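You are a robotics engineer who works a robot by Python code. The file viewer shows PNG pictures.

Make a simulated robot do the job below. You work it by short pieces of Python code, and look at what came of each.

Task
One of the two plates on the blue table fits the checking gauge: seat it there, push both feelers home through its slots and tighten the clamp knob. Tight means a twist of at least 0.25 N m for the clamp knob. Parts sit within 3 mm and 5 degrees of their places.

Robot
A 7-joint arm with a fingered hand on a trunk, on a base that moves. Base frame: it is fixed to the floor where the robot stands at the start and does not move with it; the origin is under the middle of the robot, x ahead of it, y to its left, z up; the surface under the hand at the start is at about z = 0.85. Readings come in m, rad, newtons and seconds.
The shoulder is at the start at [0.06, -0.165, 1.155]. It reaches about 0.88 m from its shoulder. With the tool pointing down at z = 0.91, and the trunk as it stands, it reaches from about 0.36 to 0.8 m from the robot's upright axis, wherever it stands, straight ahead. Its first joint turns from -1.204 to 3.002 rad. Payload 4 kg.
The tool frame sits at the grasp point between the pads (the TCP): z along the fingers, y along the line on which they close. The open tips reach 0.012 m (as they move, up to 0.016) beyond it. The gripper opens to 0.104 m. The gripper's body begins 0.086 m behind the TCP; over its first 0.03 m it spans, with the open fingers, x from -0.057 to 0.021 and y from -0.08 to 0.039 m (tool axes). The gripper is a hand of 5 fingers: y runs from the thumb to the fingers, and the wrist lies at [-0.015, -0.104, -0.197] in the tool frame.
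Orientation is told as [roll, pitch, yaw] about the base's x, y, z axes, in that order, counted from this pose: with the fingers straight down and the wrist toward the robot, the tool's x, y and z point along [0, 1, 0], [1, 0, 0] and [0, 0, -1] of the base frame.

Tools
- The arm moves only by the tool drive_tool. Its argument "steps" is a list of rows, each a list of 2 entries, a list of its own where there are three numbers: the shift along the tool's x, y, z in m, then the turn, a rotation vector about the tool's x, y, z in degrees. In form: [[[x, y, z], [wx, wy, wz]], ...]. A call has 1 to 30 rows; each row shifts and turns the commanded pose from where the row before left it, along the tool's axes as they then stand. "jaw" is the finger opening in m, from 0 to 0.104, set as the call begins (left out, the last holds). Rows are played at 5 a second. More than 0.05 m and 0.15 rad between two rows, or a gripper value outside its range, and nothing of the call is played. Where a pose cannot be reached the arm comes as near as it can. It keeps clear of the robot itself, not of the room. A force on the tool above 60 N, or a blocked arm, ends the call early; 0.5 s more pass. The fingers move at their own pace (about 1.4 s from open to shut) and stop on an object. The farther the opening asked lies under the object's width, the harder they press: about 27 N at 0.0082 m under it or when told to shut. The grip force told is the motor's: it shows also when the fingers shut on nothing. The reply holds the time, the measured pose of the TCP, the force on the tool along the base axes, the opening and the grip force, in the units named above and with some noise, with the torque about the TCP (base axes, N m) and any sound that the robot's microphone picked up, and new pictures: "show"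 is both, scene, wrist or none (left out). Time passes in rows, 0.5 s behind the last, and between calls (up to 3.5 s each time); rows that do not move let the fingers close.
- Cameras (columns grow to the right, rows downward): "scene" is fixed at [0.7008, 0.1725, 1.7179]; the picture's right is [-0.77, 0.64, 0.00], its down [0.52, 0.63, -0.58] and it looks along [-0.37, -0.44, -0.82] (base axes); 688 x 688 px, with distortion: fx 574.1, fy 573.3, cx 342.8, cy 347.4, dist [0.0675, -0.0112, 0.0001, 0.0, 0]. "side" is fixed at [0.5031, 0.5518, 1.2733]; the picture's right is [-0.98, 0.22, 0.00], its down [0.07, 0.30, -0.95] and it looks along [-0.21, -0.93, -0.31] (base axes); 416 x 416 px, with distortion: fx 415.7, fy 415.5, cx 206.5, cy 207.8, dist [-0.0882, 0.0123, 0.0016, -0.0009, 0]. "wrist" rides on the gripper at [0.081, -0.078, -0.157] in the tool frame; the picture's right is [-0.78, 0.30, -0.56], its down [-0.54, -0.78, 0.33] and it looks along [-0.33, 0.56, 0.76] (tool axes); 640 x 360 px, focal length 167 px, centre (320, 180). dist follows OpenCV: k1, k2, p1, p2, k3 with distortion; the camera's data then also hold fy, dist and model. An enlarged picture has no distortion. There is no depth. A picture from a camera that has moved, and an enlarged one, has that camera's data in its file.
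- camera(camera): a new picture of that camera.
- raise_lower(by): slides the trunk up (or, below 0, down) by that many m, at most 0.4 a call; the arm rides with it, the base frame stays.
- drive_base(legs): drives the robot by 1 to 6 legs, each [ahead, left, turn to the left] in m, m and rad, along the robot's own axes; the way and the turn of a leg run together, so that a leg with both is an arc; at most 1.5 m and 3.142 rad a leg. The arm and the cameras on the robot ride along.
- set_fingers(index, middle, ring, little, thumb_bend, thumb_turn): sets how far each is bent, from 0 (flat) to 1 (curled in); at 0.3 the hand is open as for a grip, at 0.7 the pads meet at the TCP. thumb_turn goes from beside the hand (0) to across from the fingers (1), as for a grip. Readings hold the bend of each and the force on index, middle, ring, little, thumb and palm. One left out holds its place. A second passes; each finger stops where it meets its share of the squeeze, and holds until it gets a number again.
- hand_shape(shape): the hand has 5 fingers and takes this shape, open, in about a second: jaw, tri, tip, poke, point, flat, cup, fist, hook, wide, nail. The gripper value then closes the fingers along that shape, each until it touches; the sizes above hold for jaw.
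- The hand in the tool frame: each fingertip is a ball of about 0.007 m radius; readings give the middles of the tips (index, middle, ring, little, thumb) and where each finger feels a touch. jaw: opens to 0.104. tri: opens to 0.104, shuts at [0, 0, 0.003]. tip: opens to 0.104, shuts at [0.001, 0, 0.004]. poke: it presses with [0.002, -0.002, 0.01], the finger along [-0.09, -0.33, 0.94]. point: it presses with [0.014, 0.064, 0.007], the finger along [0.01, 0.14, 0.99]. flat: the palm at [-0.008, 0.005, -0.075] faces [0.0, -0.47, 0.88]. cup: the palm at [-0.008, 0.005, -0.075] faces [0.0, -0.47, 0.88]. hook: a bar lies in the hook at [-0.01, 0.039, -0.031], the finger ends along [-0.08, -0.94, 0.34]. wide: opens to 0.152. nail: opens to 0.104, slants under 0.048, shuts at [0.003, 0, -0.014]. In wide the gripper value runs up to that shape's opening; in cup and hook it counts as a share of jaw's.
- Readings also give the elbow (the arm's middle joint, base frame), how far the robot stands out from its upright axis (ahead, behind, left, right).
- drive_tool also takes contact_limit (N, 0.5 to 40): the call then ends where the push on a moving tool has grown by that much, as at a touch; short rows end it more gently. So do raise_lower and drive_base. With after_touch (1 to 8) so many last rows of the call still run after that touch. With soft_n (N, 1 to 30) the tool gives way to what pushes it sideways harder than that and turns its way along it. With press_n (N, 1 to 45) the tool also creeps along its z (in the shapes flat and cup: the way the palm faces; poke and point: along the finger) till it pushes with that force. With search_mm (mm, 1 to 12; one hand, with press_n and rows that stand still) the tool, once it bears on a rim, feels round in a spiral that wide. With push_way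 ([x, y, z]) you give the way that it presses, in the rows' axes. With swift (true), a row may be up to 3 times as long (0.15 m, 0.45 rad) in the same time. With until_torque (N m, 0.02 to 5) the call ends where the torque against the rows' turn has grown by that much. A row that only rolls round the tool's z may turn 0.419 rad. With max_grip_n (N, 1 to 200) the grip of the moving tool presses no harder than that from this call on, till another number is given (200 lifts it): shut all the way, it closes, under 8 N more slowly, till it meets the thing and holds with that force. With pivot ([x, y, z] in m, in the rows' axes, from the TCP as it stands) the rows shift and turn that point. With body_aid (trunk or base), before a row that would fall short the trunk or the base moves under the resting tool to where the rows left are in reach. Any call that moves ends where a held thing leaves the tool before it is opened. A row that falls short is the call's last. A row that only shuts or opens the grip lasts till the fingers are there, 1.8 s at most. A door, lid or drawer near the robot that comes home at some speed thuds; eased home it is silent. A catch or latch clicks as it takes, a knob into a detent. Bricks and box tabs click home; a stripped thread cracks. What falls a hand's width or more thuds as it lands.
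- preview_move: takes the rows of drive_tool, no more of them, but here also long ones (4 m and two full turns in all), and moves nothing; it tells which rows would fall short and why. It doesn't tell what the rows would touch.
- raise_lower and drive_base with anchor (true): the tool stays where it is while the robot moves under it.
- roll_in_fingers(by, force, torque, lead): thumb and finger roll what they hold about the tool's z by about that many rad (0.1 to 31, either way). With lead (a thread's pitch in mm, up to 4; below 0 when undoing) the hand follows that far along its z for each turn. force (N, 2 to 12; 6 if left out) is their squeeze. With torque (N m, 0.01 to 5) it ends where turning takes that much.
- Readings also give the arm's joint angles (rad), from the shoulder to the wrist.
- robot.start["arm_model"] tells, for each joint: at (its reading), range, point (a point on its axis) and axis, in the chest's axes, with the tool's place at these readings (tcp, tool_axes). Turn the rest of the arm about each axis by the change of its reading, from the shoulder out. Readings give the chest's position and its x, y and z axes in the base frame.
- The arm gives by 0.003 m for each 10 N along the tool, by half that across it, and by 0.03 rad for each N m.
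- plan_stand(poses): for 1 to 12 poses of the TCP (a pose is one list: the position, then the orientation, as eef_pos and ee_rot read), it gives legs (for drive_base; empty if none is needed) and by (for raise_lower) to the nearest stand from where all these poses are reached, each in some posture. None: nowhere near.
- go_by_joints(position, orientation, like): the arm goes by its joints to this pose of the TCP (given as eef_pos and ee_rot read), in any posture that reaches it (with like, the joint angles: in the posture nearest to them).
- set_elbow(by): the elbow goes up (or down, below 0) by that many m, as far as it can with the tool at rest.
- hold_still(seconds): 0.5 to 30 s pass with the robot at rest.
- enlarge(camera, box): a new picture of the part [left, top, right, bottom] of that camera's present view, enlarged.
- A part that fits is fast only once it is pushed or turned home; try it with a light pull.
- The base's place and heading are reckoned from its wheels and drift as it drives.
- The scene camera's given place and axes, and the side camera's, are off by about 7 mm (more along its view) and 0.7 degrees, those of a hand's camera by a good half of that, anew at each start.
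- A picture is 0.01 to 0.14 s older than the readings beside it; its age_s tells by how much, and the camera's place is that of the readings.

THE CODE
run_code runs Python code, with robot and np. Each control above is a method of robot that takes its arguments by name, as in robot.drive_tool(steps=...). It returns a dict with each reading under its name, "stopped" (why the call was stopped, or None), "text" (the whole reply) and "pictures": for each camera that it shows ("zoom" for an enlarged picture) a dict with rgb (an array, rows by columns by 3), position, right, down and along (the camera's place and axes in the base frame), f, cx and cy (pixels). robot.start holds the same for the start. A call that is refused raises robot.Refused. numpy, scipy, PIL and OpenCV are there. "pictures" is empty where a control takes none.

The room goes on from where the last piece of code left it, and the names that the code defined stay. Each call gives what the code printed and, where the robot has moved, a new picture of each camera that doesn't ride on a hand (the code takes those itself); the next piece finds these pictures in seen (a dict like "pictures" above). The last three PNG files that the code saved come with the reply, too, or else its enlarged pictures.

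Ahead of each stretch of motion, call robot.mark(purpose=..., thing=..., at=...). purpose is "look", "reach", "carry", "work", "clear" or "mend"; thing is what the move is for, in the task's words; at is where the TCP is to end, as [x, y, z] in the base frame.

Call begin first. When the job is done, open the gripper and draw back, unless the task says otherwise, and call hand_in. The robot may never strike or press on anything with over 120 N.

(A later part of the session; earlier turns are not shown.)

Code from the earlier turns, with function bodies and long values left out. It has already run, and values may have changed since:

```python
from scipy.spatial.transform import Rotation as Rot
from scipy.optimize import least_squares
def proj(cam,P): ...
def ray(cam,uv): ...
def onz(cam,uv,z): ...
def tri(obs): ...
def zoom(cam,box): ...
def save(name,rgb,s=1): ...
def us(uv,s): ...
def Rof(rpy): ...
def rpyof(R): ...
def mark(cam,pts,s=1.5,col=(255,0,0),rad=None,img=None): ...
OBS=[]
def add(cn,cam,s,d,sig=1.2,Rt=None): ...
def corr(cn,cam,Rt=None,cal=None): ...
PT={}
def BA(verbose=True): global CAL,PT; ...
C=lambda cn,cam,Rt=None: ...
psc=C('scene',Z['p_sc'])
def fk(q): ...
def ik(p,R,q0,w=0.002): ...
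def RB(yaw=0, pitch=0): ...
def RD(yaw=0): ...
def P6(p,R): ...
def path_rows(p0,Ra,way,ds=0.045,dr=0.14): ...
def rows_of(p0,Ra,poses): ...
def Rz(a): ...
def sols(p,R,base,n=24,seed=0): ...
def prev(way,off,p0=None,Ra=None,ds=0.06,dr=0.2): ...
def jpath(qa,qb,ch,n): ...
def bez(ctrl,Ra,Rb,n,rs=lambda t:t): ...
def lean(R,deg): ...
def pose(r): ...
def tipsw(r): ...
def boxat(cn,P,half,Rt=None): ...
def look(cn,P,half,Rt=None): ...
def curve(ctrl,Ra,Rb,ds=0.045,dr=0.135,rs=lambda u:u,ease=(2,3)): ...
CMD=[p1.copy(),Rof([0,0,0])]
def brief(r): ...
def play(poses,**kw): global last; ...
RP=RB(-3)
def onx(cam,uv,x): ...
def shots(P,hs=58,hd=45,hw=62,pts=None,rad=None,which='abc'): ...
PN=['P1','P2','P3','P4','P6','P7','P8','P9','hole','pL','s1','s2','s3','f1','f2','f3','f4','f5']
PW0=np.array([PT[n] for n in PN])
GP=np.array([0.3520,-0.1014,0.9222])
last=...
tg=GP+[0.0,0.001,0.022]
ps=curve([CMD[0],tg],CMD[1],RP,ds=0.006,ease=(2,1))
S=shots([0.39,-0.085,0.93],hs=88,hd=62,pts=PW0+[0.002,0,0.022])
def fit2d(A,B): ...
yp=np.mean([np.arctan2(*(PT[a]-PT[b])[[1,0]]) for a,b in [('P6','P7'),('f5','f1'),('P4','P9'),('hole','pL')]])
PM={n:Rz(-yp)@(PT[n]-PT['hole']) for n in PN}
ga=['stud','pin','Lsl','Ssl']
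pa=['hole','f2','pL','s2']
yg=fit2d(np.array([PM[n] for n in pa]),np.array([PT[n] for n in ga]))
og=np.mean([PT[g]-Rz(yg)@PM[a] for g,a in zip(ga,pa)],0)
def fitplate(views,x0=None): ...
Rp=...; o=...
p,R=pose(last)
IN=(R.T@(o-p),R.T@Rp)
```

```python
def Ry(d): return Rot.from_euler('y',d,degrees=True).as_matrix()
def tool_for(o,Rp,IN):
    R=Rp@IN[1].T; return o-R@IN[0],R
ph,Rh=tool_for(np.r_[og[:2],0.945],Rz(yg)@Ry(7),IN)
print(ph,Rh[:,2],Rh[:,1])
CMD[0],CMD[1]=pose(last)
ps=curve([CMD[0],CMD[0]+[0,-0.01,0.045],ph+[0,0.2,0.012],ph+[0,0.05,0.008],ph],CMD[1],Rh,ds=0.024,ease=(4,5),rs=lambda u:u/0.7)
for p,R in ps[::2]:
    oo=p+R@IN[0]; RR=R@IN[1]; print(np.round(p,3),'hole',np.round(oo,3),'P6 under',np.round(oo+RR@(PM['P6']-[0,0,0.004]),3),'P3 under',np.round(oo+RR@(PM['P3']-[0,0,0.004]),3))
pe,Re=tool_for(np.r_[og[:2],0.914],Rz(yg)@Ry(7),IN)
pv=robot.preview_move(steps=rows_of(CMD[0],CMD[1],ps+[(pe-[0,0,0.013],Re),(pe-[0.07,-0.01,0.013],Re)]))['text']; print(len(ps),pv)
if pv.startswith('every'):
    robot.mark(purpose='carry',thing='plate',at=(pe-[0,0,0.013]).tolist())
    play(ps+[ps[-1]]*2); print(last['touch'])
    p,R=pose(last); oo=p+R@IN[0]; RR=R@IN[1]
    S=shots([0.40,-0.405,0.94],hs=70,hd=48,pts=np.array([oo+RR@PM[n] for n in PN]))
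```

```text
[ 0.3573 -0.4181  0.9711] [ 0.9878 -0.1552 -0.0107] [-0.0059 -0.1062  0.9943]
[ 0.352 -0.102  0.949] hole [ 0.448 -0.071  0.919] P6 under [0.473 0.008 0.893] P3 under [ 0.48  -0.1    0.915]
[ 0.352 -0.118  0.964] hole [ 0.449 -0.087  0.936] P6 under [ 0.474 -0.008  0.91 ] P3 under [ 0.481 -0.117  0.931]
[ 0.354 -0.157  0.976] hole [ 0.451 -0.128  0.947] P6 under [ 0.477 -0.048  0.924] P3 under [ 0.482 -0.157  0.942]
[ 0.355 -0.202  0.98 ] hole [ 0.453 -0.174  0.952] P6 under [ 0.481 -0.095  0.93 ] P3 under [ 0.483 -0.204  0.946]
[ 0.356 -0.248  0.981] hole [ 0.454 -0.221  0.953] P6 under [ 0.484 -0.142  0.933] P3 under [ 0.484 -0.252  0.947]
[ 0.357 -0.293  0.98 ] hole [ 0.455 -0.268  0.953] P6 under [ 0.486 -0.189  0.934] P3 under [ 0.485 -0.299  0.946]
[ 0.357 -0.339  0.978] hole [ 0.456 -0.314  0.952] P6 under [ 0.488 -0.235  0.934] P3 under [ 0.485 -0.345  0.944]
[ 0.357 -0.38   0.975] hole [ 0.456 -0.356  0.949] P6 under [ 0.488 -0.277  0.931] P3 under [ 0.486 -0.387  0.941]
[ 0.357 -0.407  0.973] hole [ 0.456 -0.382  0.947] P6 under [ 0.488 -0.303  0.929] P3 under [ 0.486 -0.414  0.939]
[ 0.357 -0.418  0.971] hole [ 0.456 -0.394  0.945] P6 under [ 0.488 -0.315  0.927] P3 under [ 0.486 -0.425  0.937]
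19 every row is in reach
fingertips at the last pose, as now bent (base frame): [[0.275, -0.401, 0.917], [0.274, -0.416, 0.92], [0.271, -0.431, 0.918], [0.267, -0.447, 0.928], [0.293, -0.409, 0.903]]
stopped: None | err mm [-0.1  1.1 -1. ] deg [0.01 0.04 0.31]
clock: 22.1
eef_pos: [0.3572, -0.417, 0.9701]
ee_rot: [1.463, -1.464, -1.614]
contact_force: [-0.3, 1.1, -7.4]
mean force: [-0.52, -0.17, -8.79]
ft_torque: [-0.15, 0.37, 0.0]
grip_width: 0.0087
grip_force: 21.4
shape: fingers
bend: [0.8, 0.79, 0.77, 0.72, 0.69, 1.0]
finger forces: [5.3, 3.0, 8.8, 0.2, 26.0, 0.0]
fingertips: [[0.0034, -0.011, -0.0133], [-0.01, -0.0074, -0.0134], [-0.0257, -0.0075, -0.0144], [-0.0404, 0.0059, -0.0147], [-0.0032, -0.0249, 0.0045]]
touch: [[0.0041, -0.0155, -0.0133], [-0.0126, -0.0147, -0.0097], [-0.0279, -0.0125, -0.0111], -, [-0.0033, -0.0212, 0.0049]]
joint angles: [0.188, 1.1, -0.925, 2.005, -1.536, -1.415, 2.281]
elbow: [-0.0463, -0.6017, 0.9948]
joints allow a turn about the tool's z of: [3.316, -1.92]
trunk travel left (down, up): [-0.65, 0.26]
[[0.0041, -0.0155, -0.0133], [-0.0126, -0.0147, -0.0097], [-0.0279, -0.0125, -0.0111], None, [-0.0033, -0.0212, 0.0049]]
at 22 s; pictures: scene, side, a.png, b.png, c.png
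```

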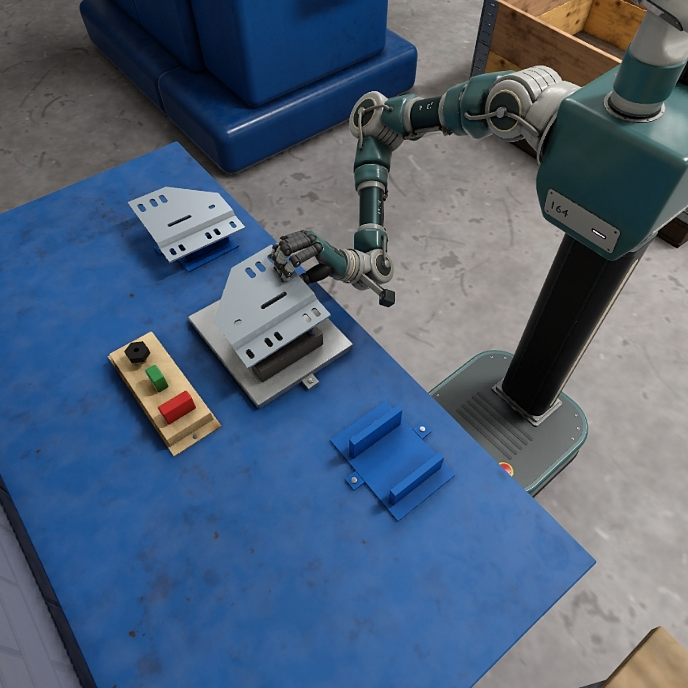

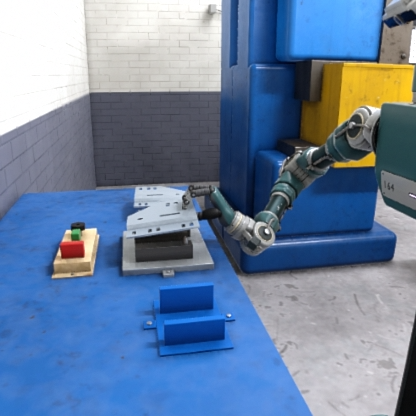

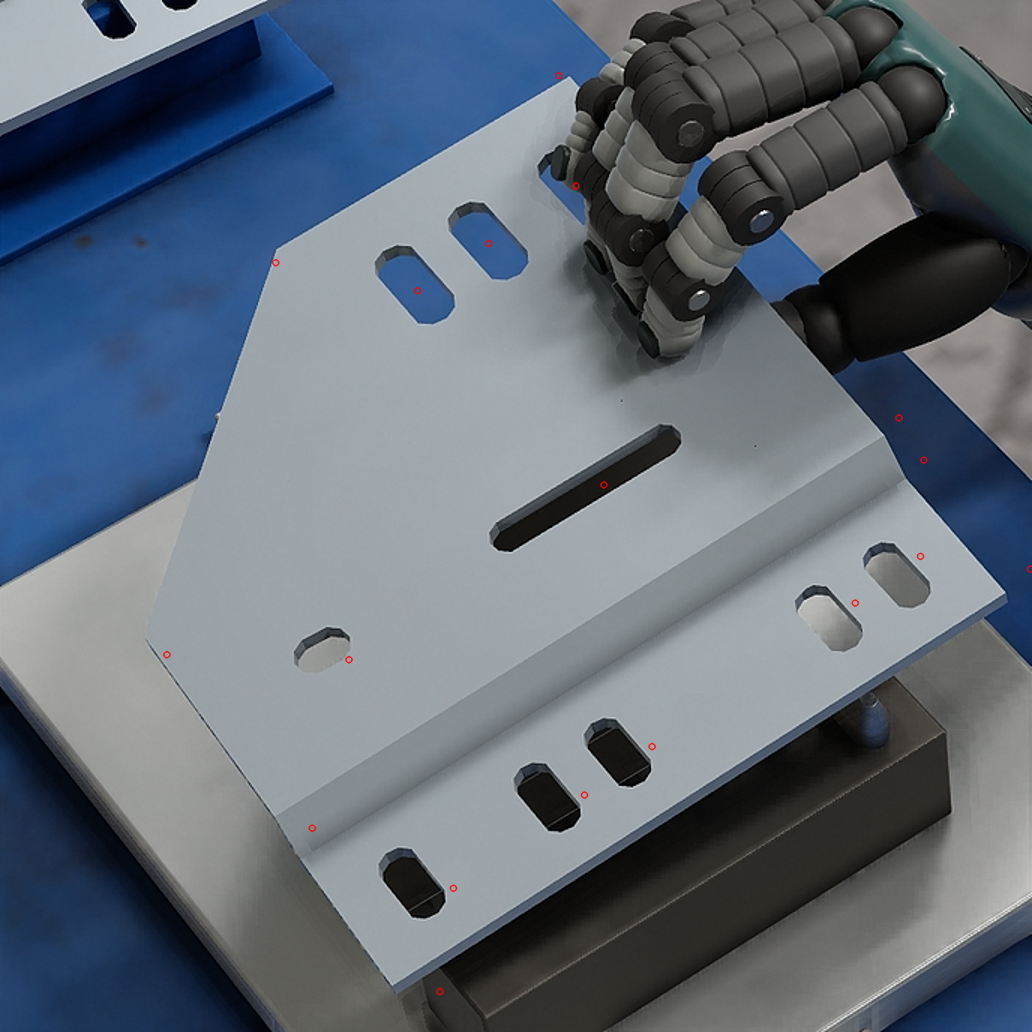

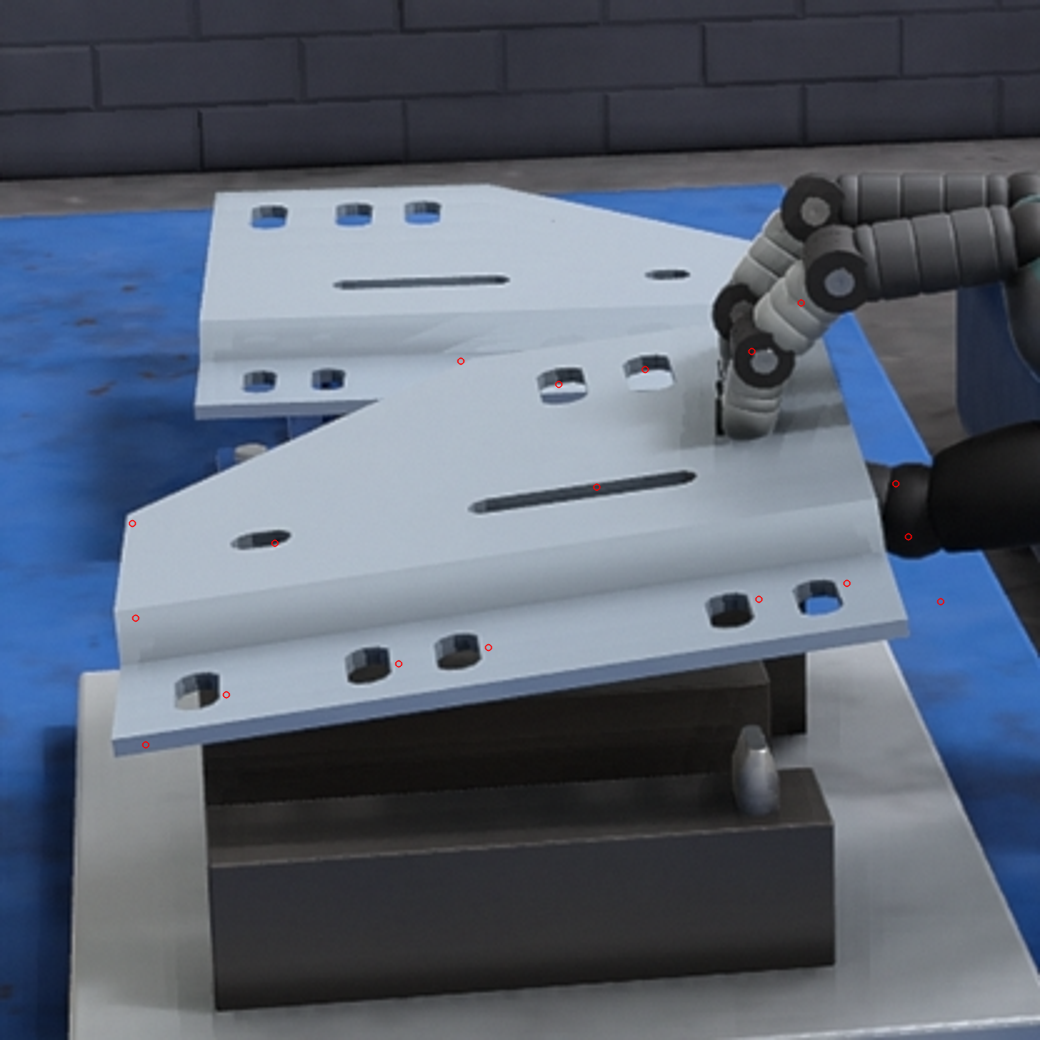

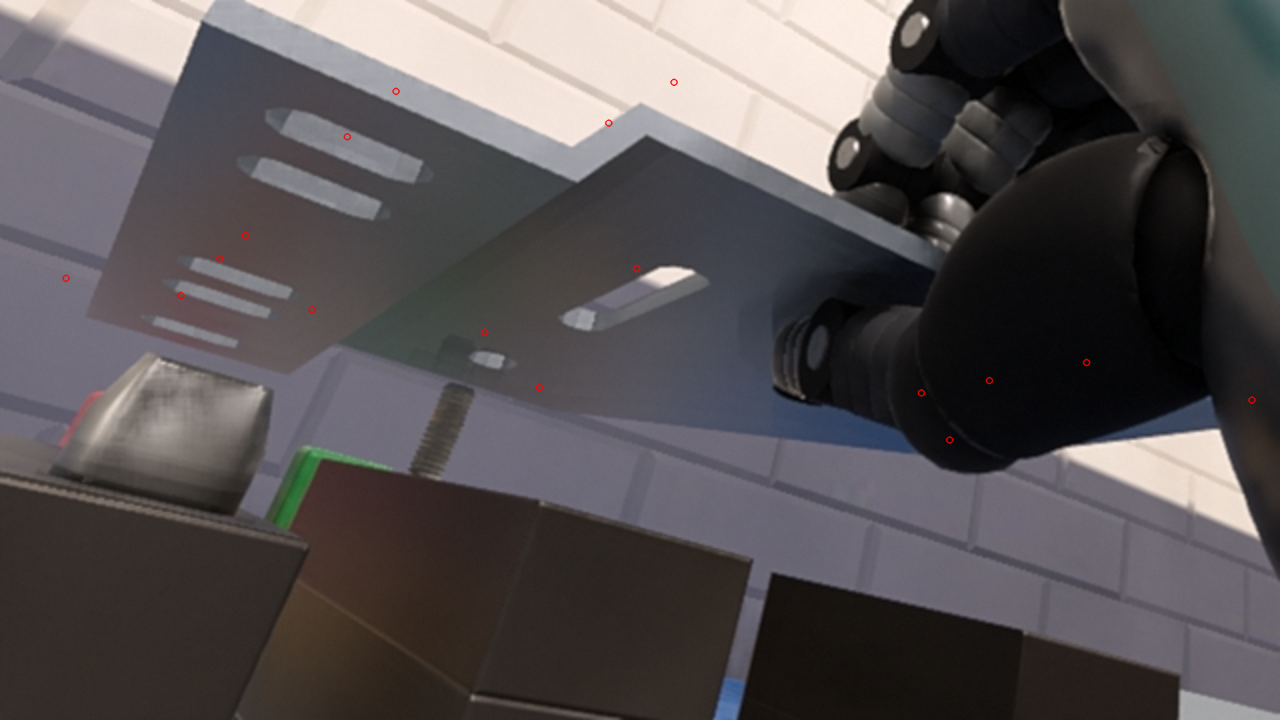

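```python
for n in list(PM): 
    if not n.endswith('_u'): PM[n+'_u']=PM[n]-[0,0,0.004]
p,R=pose(last)
add('wrist',S['wrist_raw'],2,{'B3':(541,502),'B2':(752,559),'B4':(322,460),'A4':(772,572),'A3':(1022,630),'A2':(1179,677),'C2':(307,545),'stud':(460,388)},1.0,R)
for n,uv in {'B3':(541,502),'B2':(752,559),'B4':(322,460),'A4':(772,572),'A3':(1022,630),'A2':(1179,677),'C2':(307,545),'stud':(460,388)}.items():
    print(n,np.round((proj(S['wrist'],PT[n])[0]+.5)*2-.5-uv,1),end='; ')
print()
V=[(S['scene'],1.5,{'P1':(570,76),'P2':(277,248),'P3':(146,638),'P7':(1006,595),'P9':(884,434),'P6':(395,986),'hole':(322,650),'pL':(585,488),'s2':(488,241),'s3':(415,284),'f1':(897,575),'f2':(829,618),'f3':(618,752),'f4':(547,797),'f5':(412,883)}),
 (S['side'],2.5,{'P3':(128,514),'P6':(113,740),'P7':(909,620),'P9':(875,497),'hole':(261,540),'pL':(582,492),'s2':(650,372),'s3':(562,385),'f1':(818,597),'f2':(729,610),'f3':(458,651),'f4':(368,665),'f5':(197,691)})]
o,Rp=fitplate(V,np.r_[0.456,-0.39,0.945,0,0.1,0])
VW=[(S['wrist'],2,{'P9':(641,103),'P9_u':(647,137),'hole_u':(490,359),'f1_u':(348,145),'f2_u':(312,188),'pL_u':(634,298),'P7_u':(202,19),'P6_u':(87,315),'f5_u':(191,332)})]
o_w,Rp_w=fitplate(VW,np.r_[0.456,-0.39,0.945,0,0.1,0])
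print('euler',Rot.from_matrix(Rp).as_euler('xyz',degrees=True),Rot.from_matrix(Rp_w).as_euler('xyz',degrees=True))
print('tips in plate frame',np.round((tipsw(last)-o)@Rp*1000,1))
print('hole size',[np.round((onz(psc,us(a,1.5),0.9092)-onz(psc,us(b,1.5),0.9092))*1000,1) for a,b in [((272,671),(316,635)),((277,636),(311,671))]])
```

```text
B3 [9.5 0.7]; B2 [5.4 1. ]; B4 [6.9 0.6]; A4 [5.8 3.2]; A3 [7.4 2.5]; A2 [ 4.  -0.7]; C2 [15.1  3.5]; stud [ 6.9 -1.7]; 
rms px 0.9453157855601056 origin [ 0.4586 -0.399   0.9424] rot deg [-0.2955  6.5359 -4.7561]
rms px 4.059876634377088 origin [ 0.4566 -0.3968  0.9428] rot deg [-0.2878  6.0642 -4.5486]
euler [-0.569   6.516  -4.7937] [-0.5303  6.0464 -4.5809]
tips in plate frame [[-113.8  -21.     4.2]
 [-115.1  -34.7    6.1]
 [-116.9  -50.2    3.9]
 [-119.5  -66.3   15.3]
 [ -95.   -27.2   -8.6]]
hole size [array([14.1,  0.1,  0. ]), array([  0.3, -11.9,   0. ])]
at 22 s; pictures: none, as the robot has not moved
```

```python
OBS[:]=[o_ for o_ in OBS if o_[1] is not S['wrist_raw']]
p,R=pose(last); IN=(R.T@(o-p),R.T@Rp)
pa_,Ra_=tool_for(np.r_[og[:2],0.9378],Rz(yg)@Ry(6.5),IN); print(pa_-p,Rot.from_matrix(Ra_@R.T).as_rotvec(degrees=True))
CMD[0],CMD[1]=p,R
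ps=curve([p,pa_],R,Ra_,ds=0.003,dr=0.015,ease=(1,1))
play(ps+[ps[-1]])
p,R=pose(last); oo=p+R@IN[0]; RR=R@IN[1]
S=shots([0.40,-0.405,0.935],hs=70,hd=48,pts=np.array([oo+RR@PM[n] for n in PN]))
for cn,s in (('scene',1.5),('side',2.5)): print(cn,{n:np.round((proj(S[cn],oo+RR@PM[n])[0]+.5)*s-.5).astype(int).tolist() for n in ['P2','P3','P6','P7','hole','pL','s2','f1','f2','f5']})
print(oo,Rot.from_matrix(RR).as_euler('xyz',degrees=True))
```

```text
[-0.0014  0.0005 -0.0049] [ 0.5634 -0.0499  2.6356]
stopped: None | err mm [ 1.2 -1.7  1.5] deg [ 0.07 -0.06 -0.35]
clock: 23.3
eef_pos: [0.357, -0.4182, 0.9667]
ee_rot: [1.478, -1.453, -1.589]
contact_force: [0.0, -0.3, -8.4]
ft_torque: [-0.2, 0.35, -0.01]
grip_width: 0.0087
grip_force: 21.4
shape: fingers
bend: [0.79, 0.79, 0.77, 0.72, 0.69, 1.0]
finger forces: [5.5, 3.1, 8.8, 0.1, 25.9, 0.0]
fingertips: [[0.0034, -0.011, -0.0133], [-0.0096, -0.0083, -0.0144], [-0.0257, -0.0075, -0.0144], [-0.0404, 0.0059, -0.0147], [-0.0032, -0.0249, 0.0045]]
touch: [[0.0032, -0.0157, -0.0131], [-0.0127, -0.0139, -0.0099], [-0.0278, -0.0127, -0.0113], -, [-0.0029, -0.0213, 0.0055]]
joint angles: [0.183, 1.112, -0.932, 1.988, -1.557, -1.405, 2.344]
elbow: [-0.0485, -0.6033, 0.9943]
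joints allow a turn about the tool's z of: [3.491, -1.92]
trunk travel left (down, up): [-0.65, 0.26]
scene {'P2': [263, 262], 'P3': [148, 649], 'P6': [414, 987], 'P7': [1008, 576], 'hole': [329, 657], 'pL': [585, 487], 's2': [475, 246], 'f1': [899, 562], 'f2': [833, 607], 'f5': [429, 885]}
side {'P2': [459, 355], 'P3': [126, 513], 'P6': [132, 735], 'P7': [927, 603], 'hole': [267, 535], 'pL': [588, 483], 's2': [641, 366], 'f1': [834, 583], 'f2': [746, 598], 'f5': [214, 686]}
[ 0.4576 -0.3959  0.9394] [ 0.0681  6.4402 -2.4354]
at 23 s; pictures: scene, side, a.png, b.png, c.png
```

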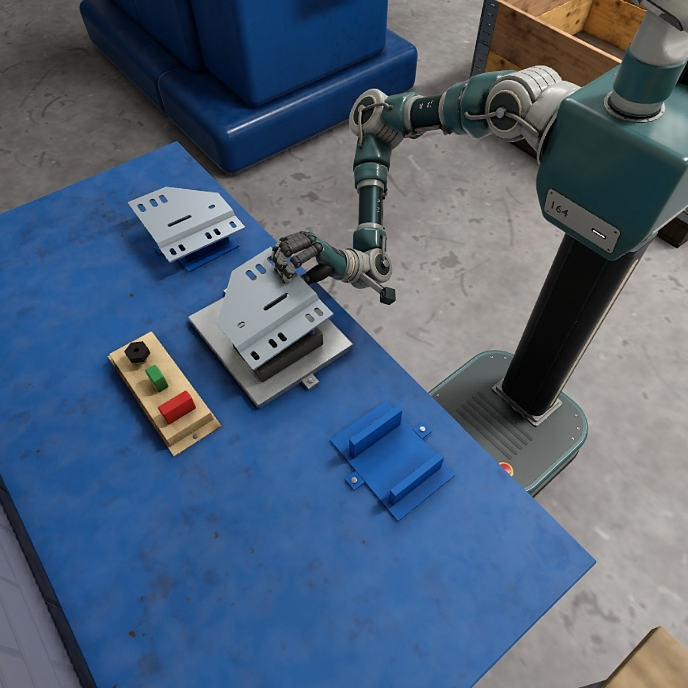

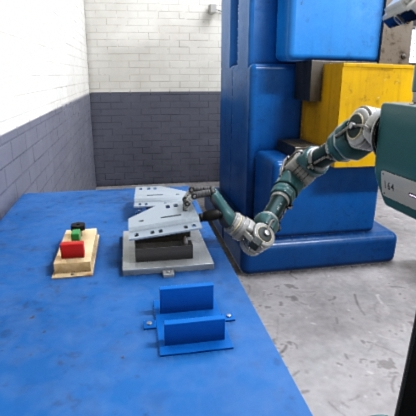

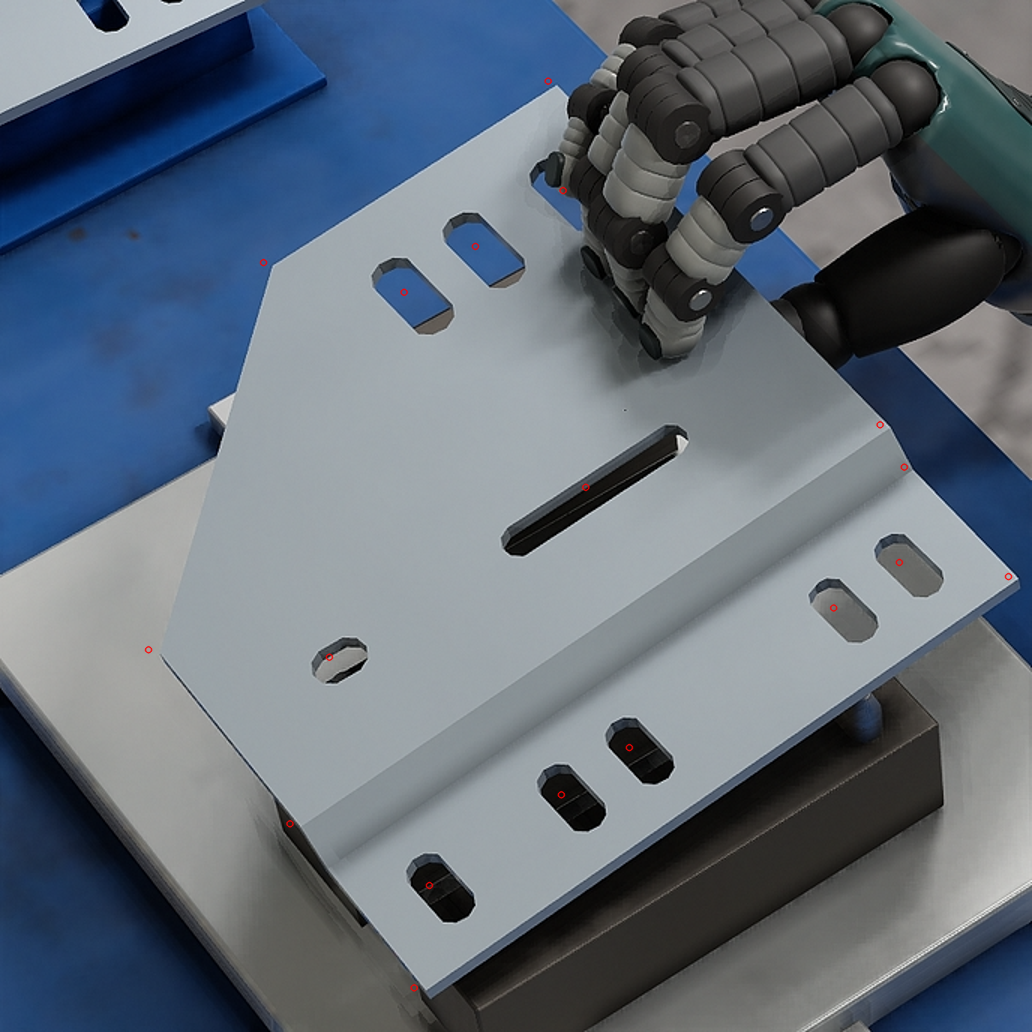

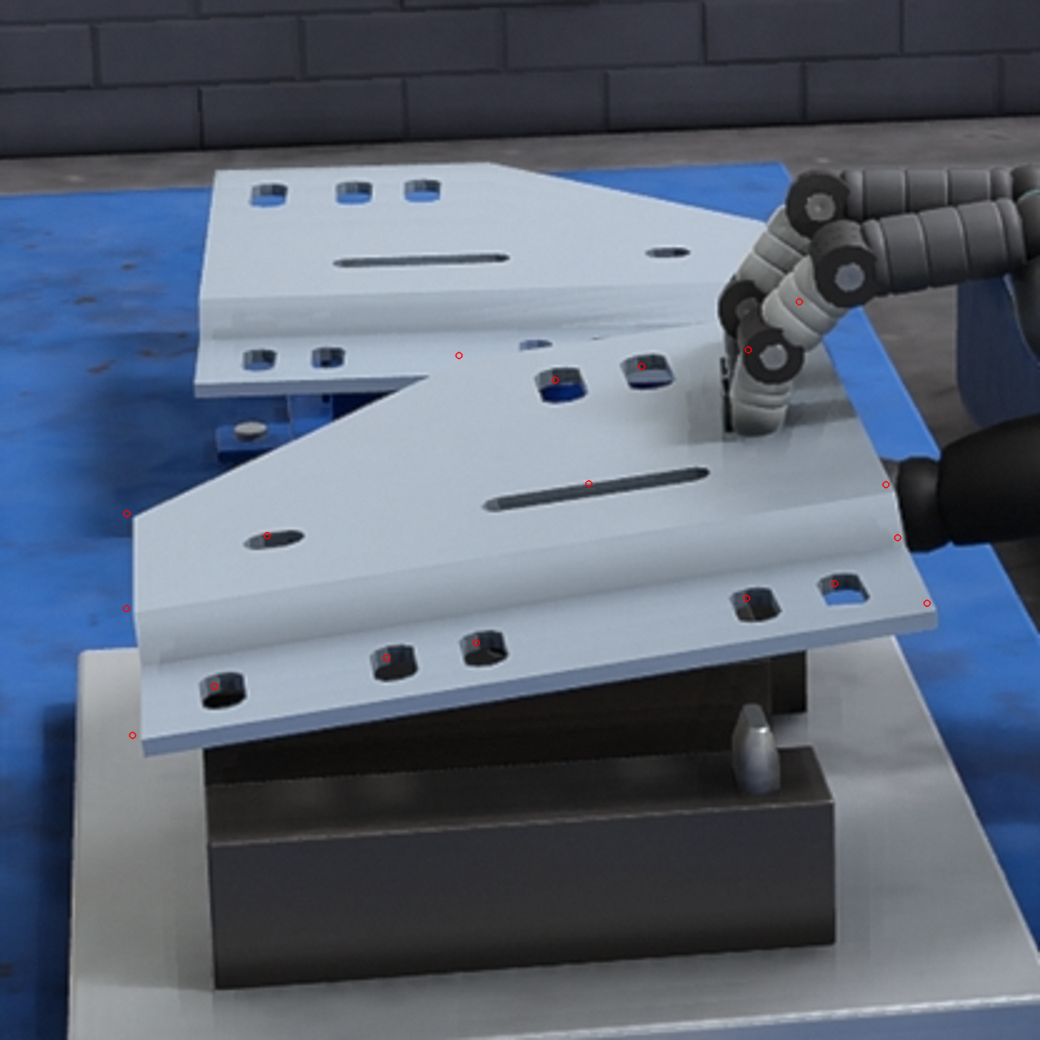

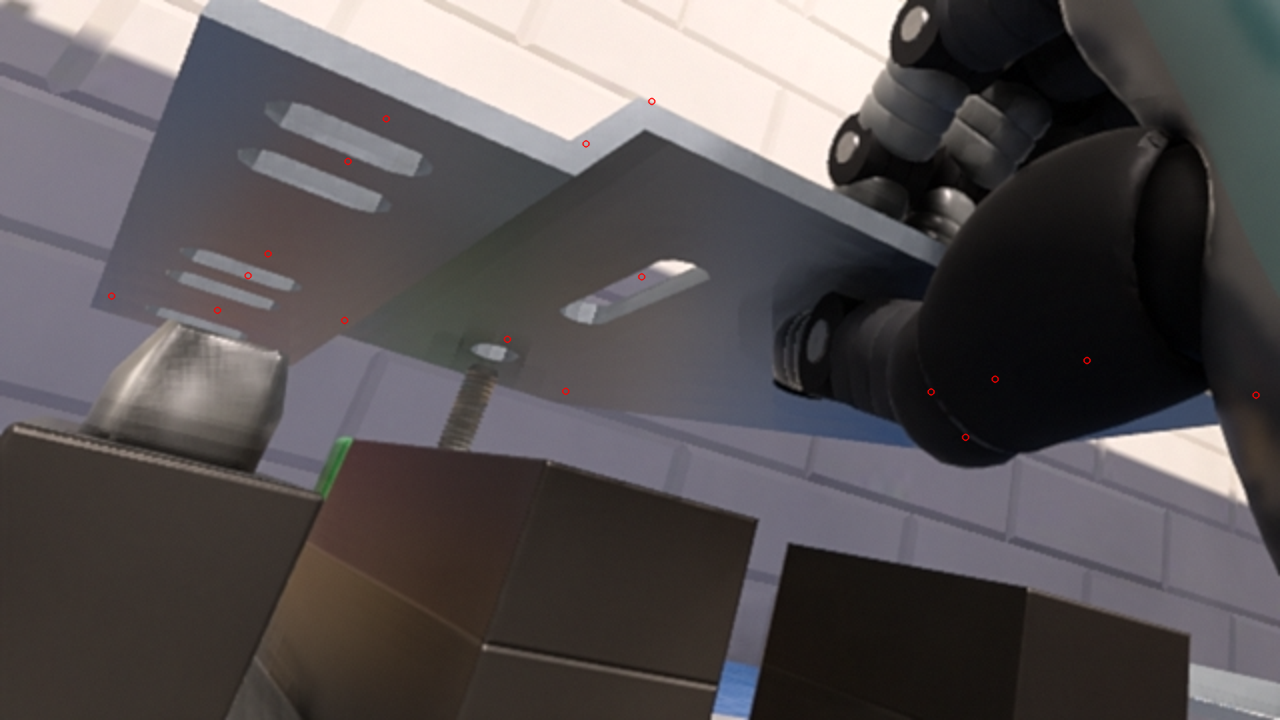

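```python
V=[(S['scene'],1.5,{'P1':(557,85),'P2':(272,265),'P3':(161,654),'P7':(1018,581),'P6':(425,991),'hole':(340,660),'pL':(595,490),'s2':(484,250),'s3':(412,296),'f1':(909,565),'f2':(843,610),'f3':(639,750),'f4':(571,798),'f5':(440,888)}),
 (S['side'],2.5,{'P3':(133,517),'P6':(142,739),'P7':(937,610),'hole':(274,539),'pL':(597,489),'s2':(648,371),'s3':(561,385),'f1':(843,589),'f2':(755,604),'f3':(484,648),'f4':(393,663),'f5':(222,690)})]
o,Rp=fitplate(V,np.r_[0.456,-0.39,0.945,0,0.1,0]); print(Rot.from_matrix(Rp).as_euler('xyz',degrees=True))
d=np.r_[og[:2]-(o+Rp@[0,0,-0.002])[:2],0]; print('hole off',d,'pin off',PT['pin']-(o+Rp@PM['f2_u']))
if np.linalg.norm(d)<0.002:
    a=CMD[0]+d+[0,0,-0.002]; b=a+[0,0,-0.016]
    ps=[(a,CMD[1])]+curve([a,b],CMD[1],CMD[1],ds=0.004,ease=(0,1))
    play(ps+[ps[-1]],contact_limit=4)
    oo=o+d+[0,0,-0.018]
    S=shots([0.40,-0.395,0.925],hs=70,hd=48,pts=np.array([oo+Rp@PM[n] for n in PN]))
```

```text
rms px 0.7162368620449178 origin [ 0.4562 -0.3938  0.939 ] rot deg [ 0.2006  6.2001 -2.3098]
[ 0.0758  6.2025 -2.308 ]
hole off [0.0003 0.0002 0.    ] pin off [ 0.0009 -0.     -0.0219]
stopped: None | err mm [ 0.3 -0.8  0.7] deg [ 0.06 -0.11 -0.35]
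clock: 24.9
eef_pos: [0.3565, -0.4171, 0.9479]
ee_rot: [1.485, -1.453, -1.596]
contact_force: [0.2, 0.4, -8.9]
ft_torque: [-0.21, 0.39, 0.0]
grip_width: 0.0088
grip_force: 21.9
shape: fingers
bend: [0.79, 0.79, 0.77, 0.72, 0.69, 1.0]
finger forces: [5.4, 3.2, 8.9, 0.0, 26.5, 0.0]
fingertips: [[0.0034, -0.011, -0.0133], [-0.0096, -0.0083, -0.0144], [-0.0257, -0.0075, -0.0144], [-0.0404, 0.0059, -0.0147], [-0.003, -0.0266, 0.0049]]
touch: [[0.0037, -0.0155, -0.013], [-0.0125, -0.0141, -0.0102], [-0.0276, -0.0119, -0.0098], -, [-0.0033, -0.0213, 0.0055]]
joint angles: [0.173, 1.079, -0.946, 1.939, -1.59, -1.419, 2.37]
elbow: [-0.0492, -0.5973, 0.9855]
joints allow a turn about the tool's z of: [3.491, -1.92]
trunk travel left (down, up): [-0.65, 0.26]
at 25 s; pictures: scene, side, a.png, b.png, c.png
```

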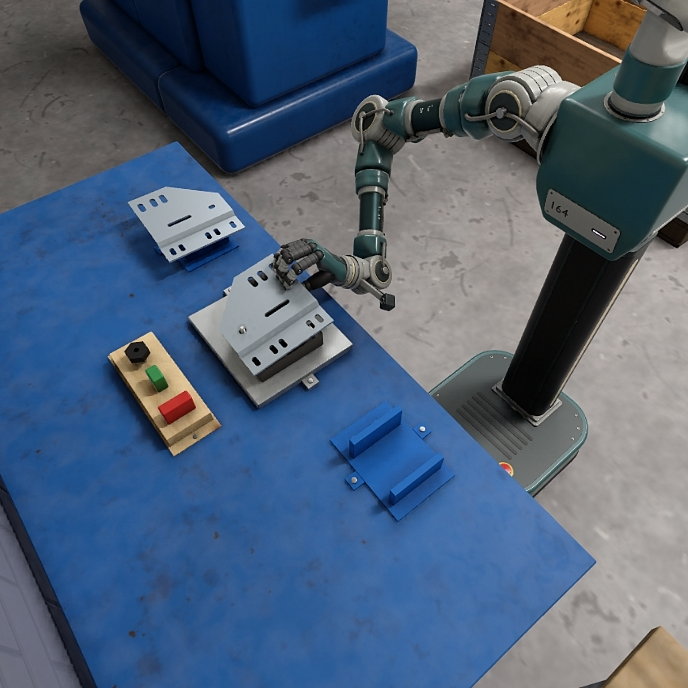

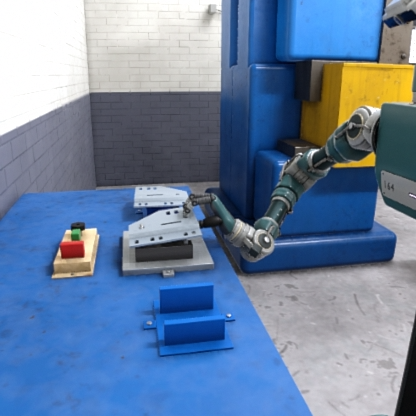

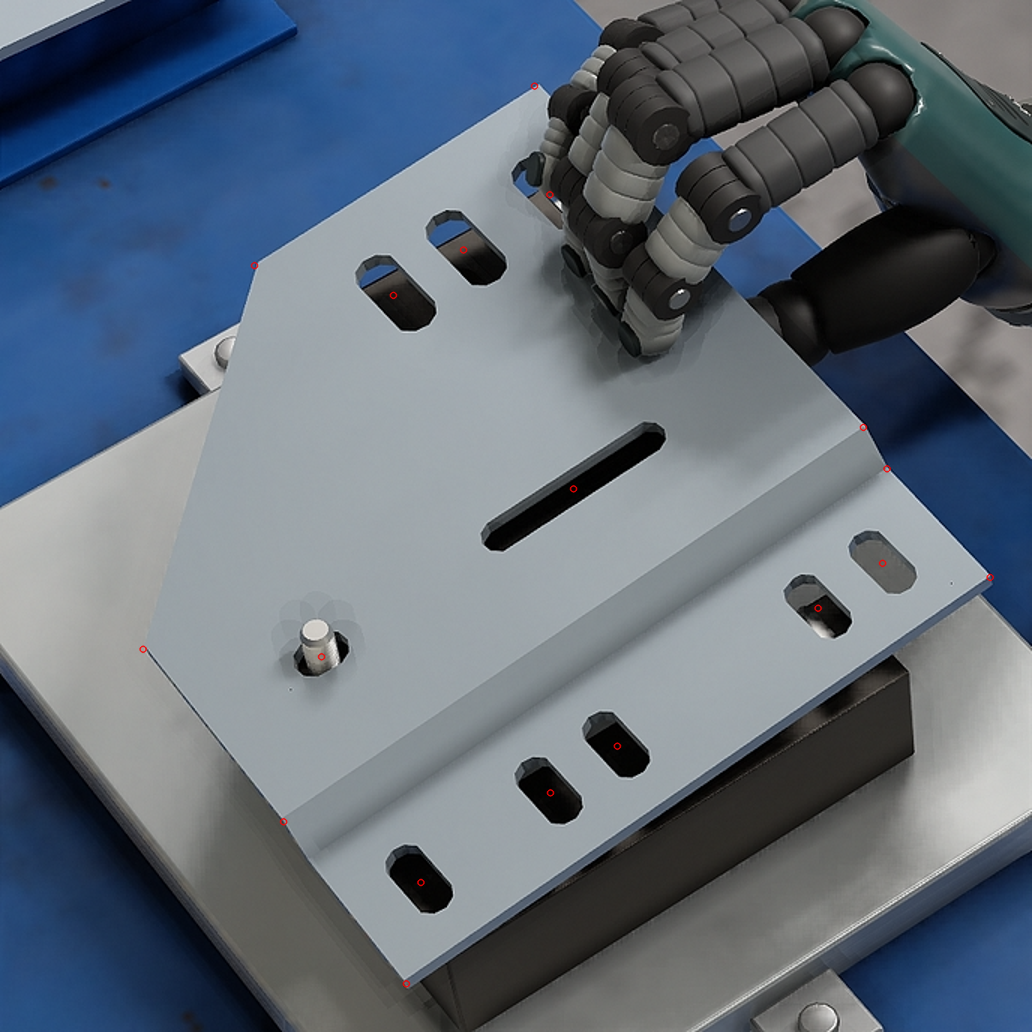

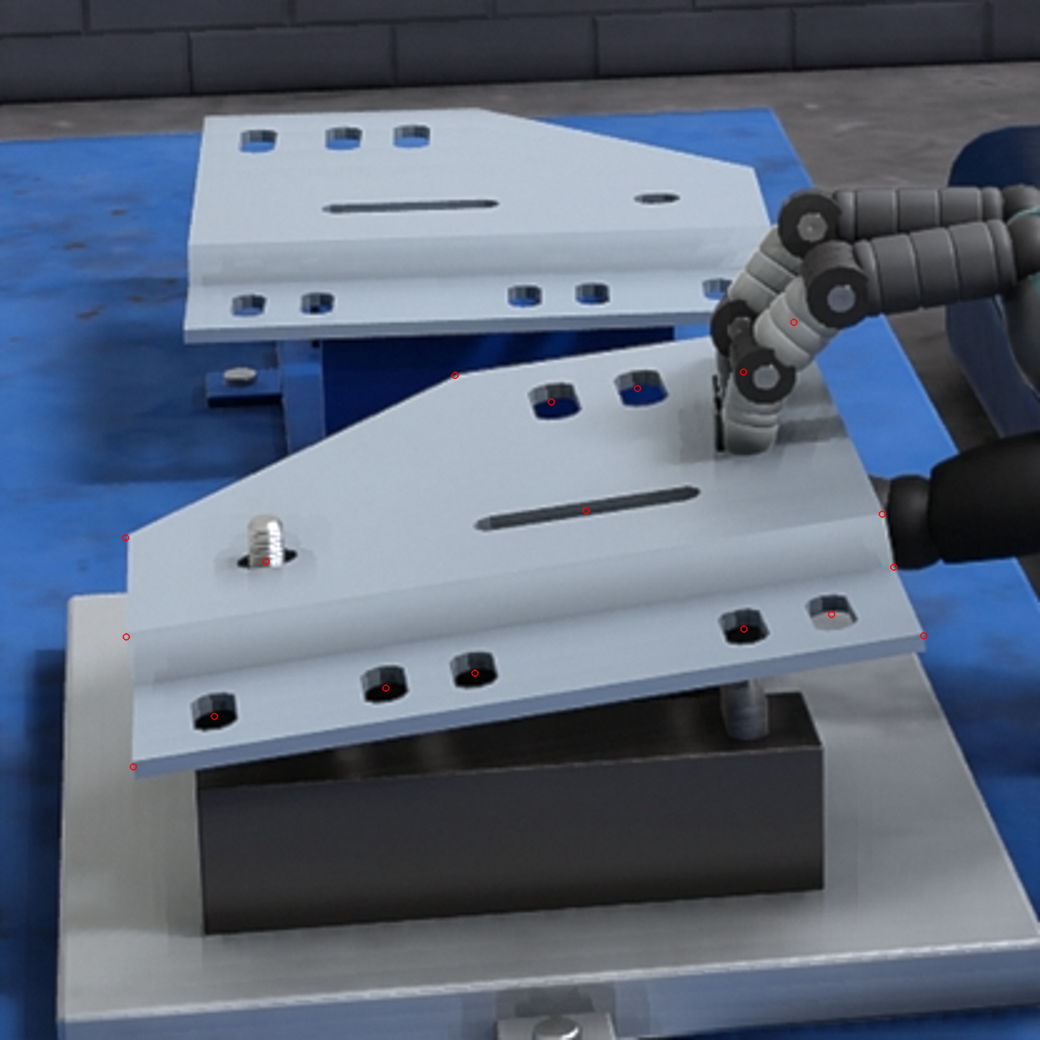

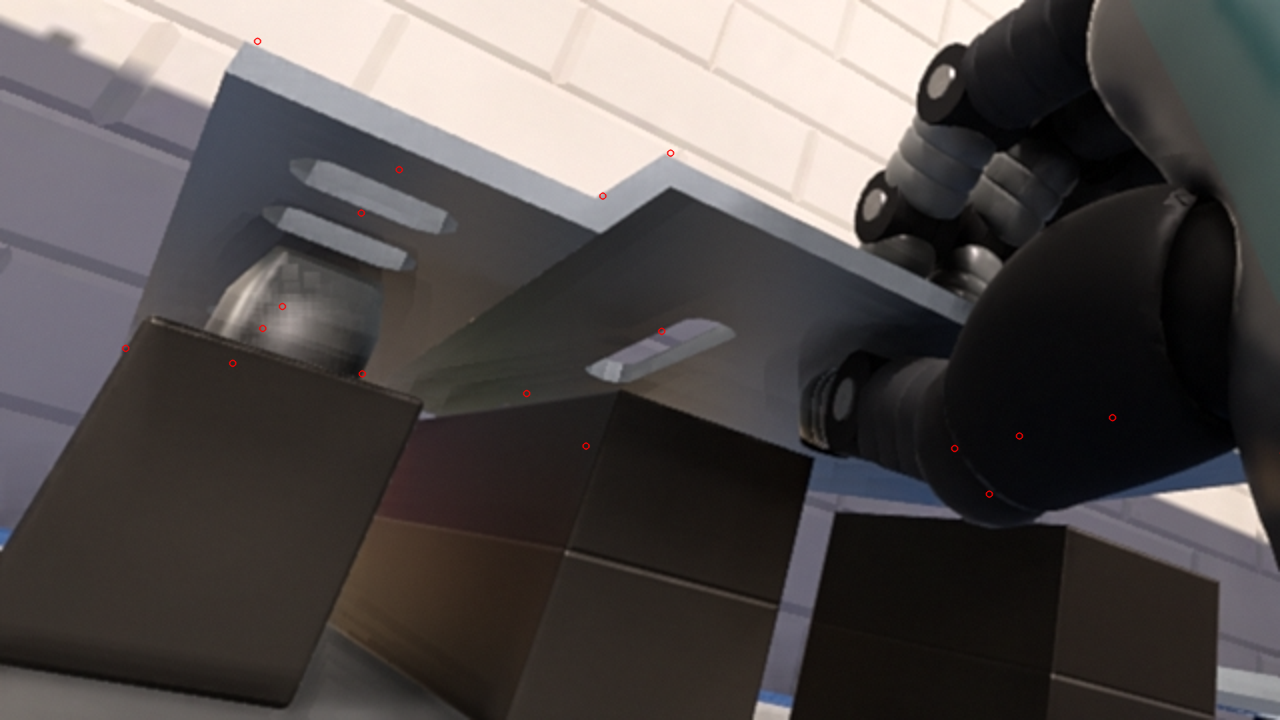

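```python
a=CMD[0].copy(); b=a+[0.0005,0,-0.0205]
ps=curve([a,b],CMD[1],CMD[1],ds=0.003,ease=(0,2))
play(ps+[ps[-1]]*2,contact_limit=8); print(last['touch'])
SEAT=np.array([og+Rz(yg)@PM[n] for n in PN])
S=shots([0.40,-0.395,0.915],hs=70,hd=48,pts=SEAT)
```

```text
stopped: None | err mm [ 0.1 -1.3  2.9] deg [ 0.11 -0.44 -0.37]
clock: 27.4
eef_pos: [0.3568, -0.4176, 0.9296]
ee_rot: [1.533, -1.452, -1.644]
contact_force: [0.1, -0.7, -2.4]
mean force: [0.15, -1.08, -2.91]
ft_torque: [-0.33, 0.25, -0.08]
grip_width: 0.0092
grip_force: 20.2
shape: fingers
bend: [0.8, 0.78, 0.77, 0.72, 0.7, 1.0]
finger forces: [3.7, 4.5, 10.8, 0.0, 20.6, 0.0]
fingertips: [[0.0046, -0.0105, -0.014], [-0.0105, -0.0082, -0.0119], [-0.0266, -0.0059, -0.0136], [-0.0404, 0.0059, -0.0147], [-0.0022, -0.0243, 0.0049]]
touch: [[0.0039, -0.0157, -0.0133], [-0.0135, -0.0146, -0.0071], [-0.0291, -0.0117, -0.0076], -, [-0.0019, -0.0189, 0.0051]]
joint angles: [0.168, 1.04, -0.958, 1.876, -1.627, -1.431, 2.403]
elbow: [-0.0477, -0.5933, 0.9743]
joints allow a turn about the tool's z of: [3.491, -1.92]
trunk travel left (down, up): [-0.65, 0.26]
[[0.0039, -0.0157, -0.0133], [-0.0135, -0.0146, -0.0071], [-0.0291, -0.0117, -0.0076], None, [-0.0019, -0.0189, 0.0051]]
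at 27 s; pictures: scene, side, a.png, b.png, c.png
```

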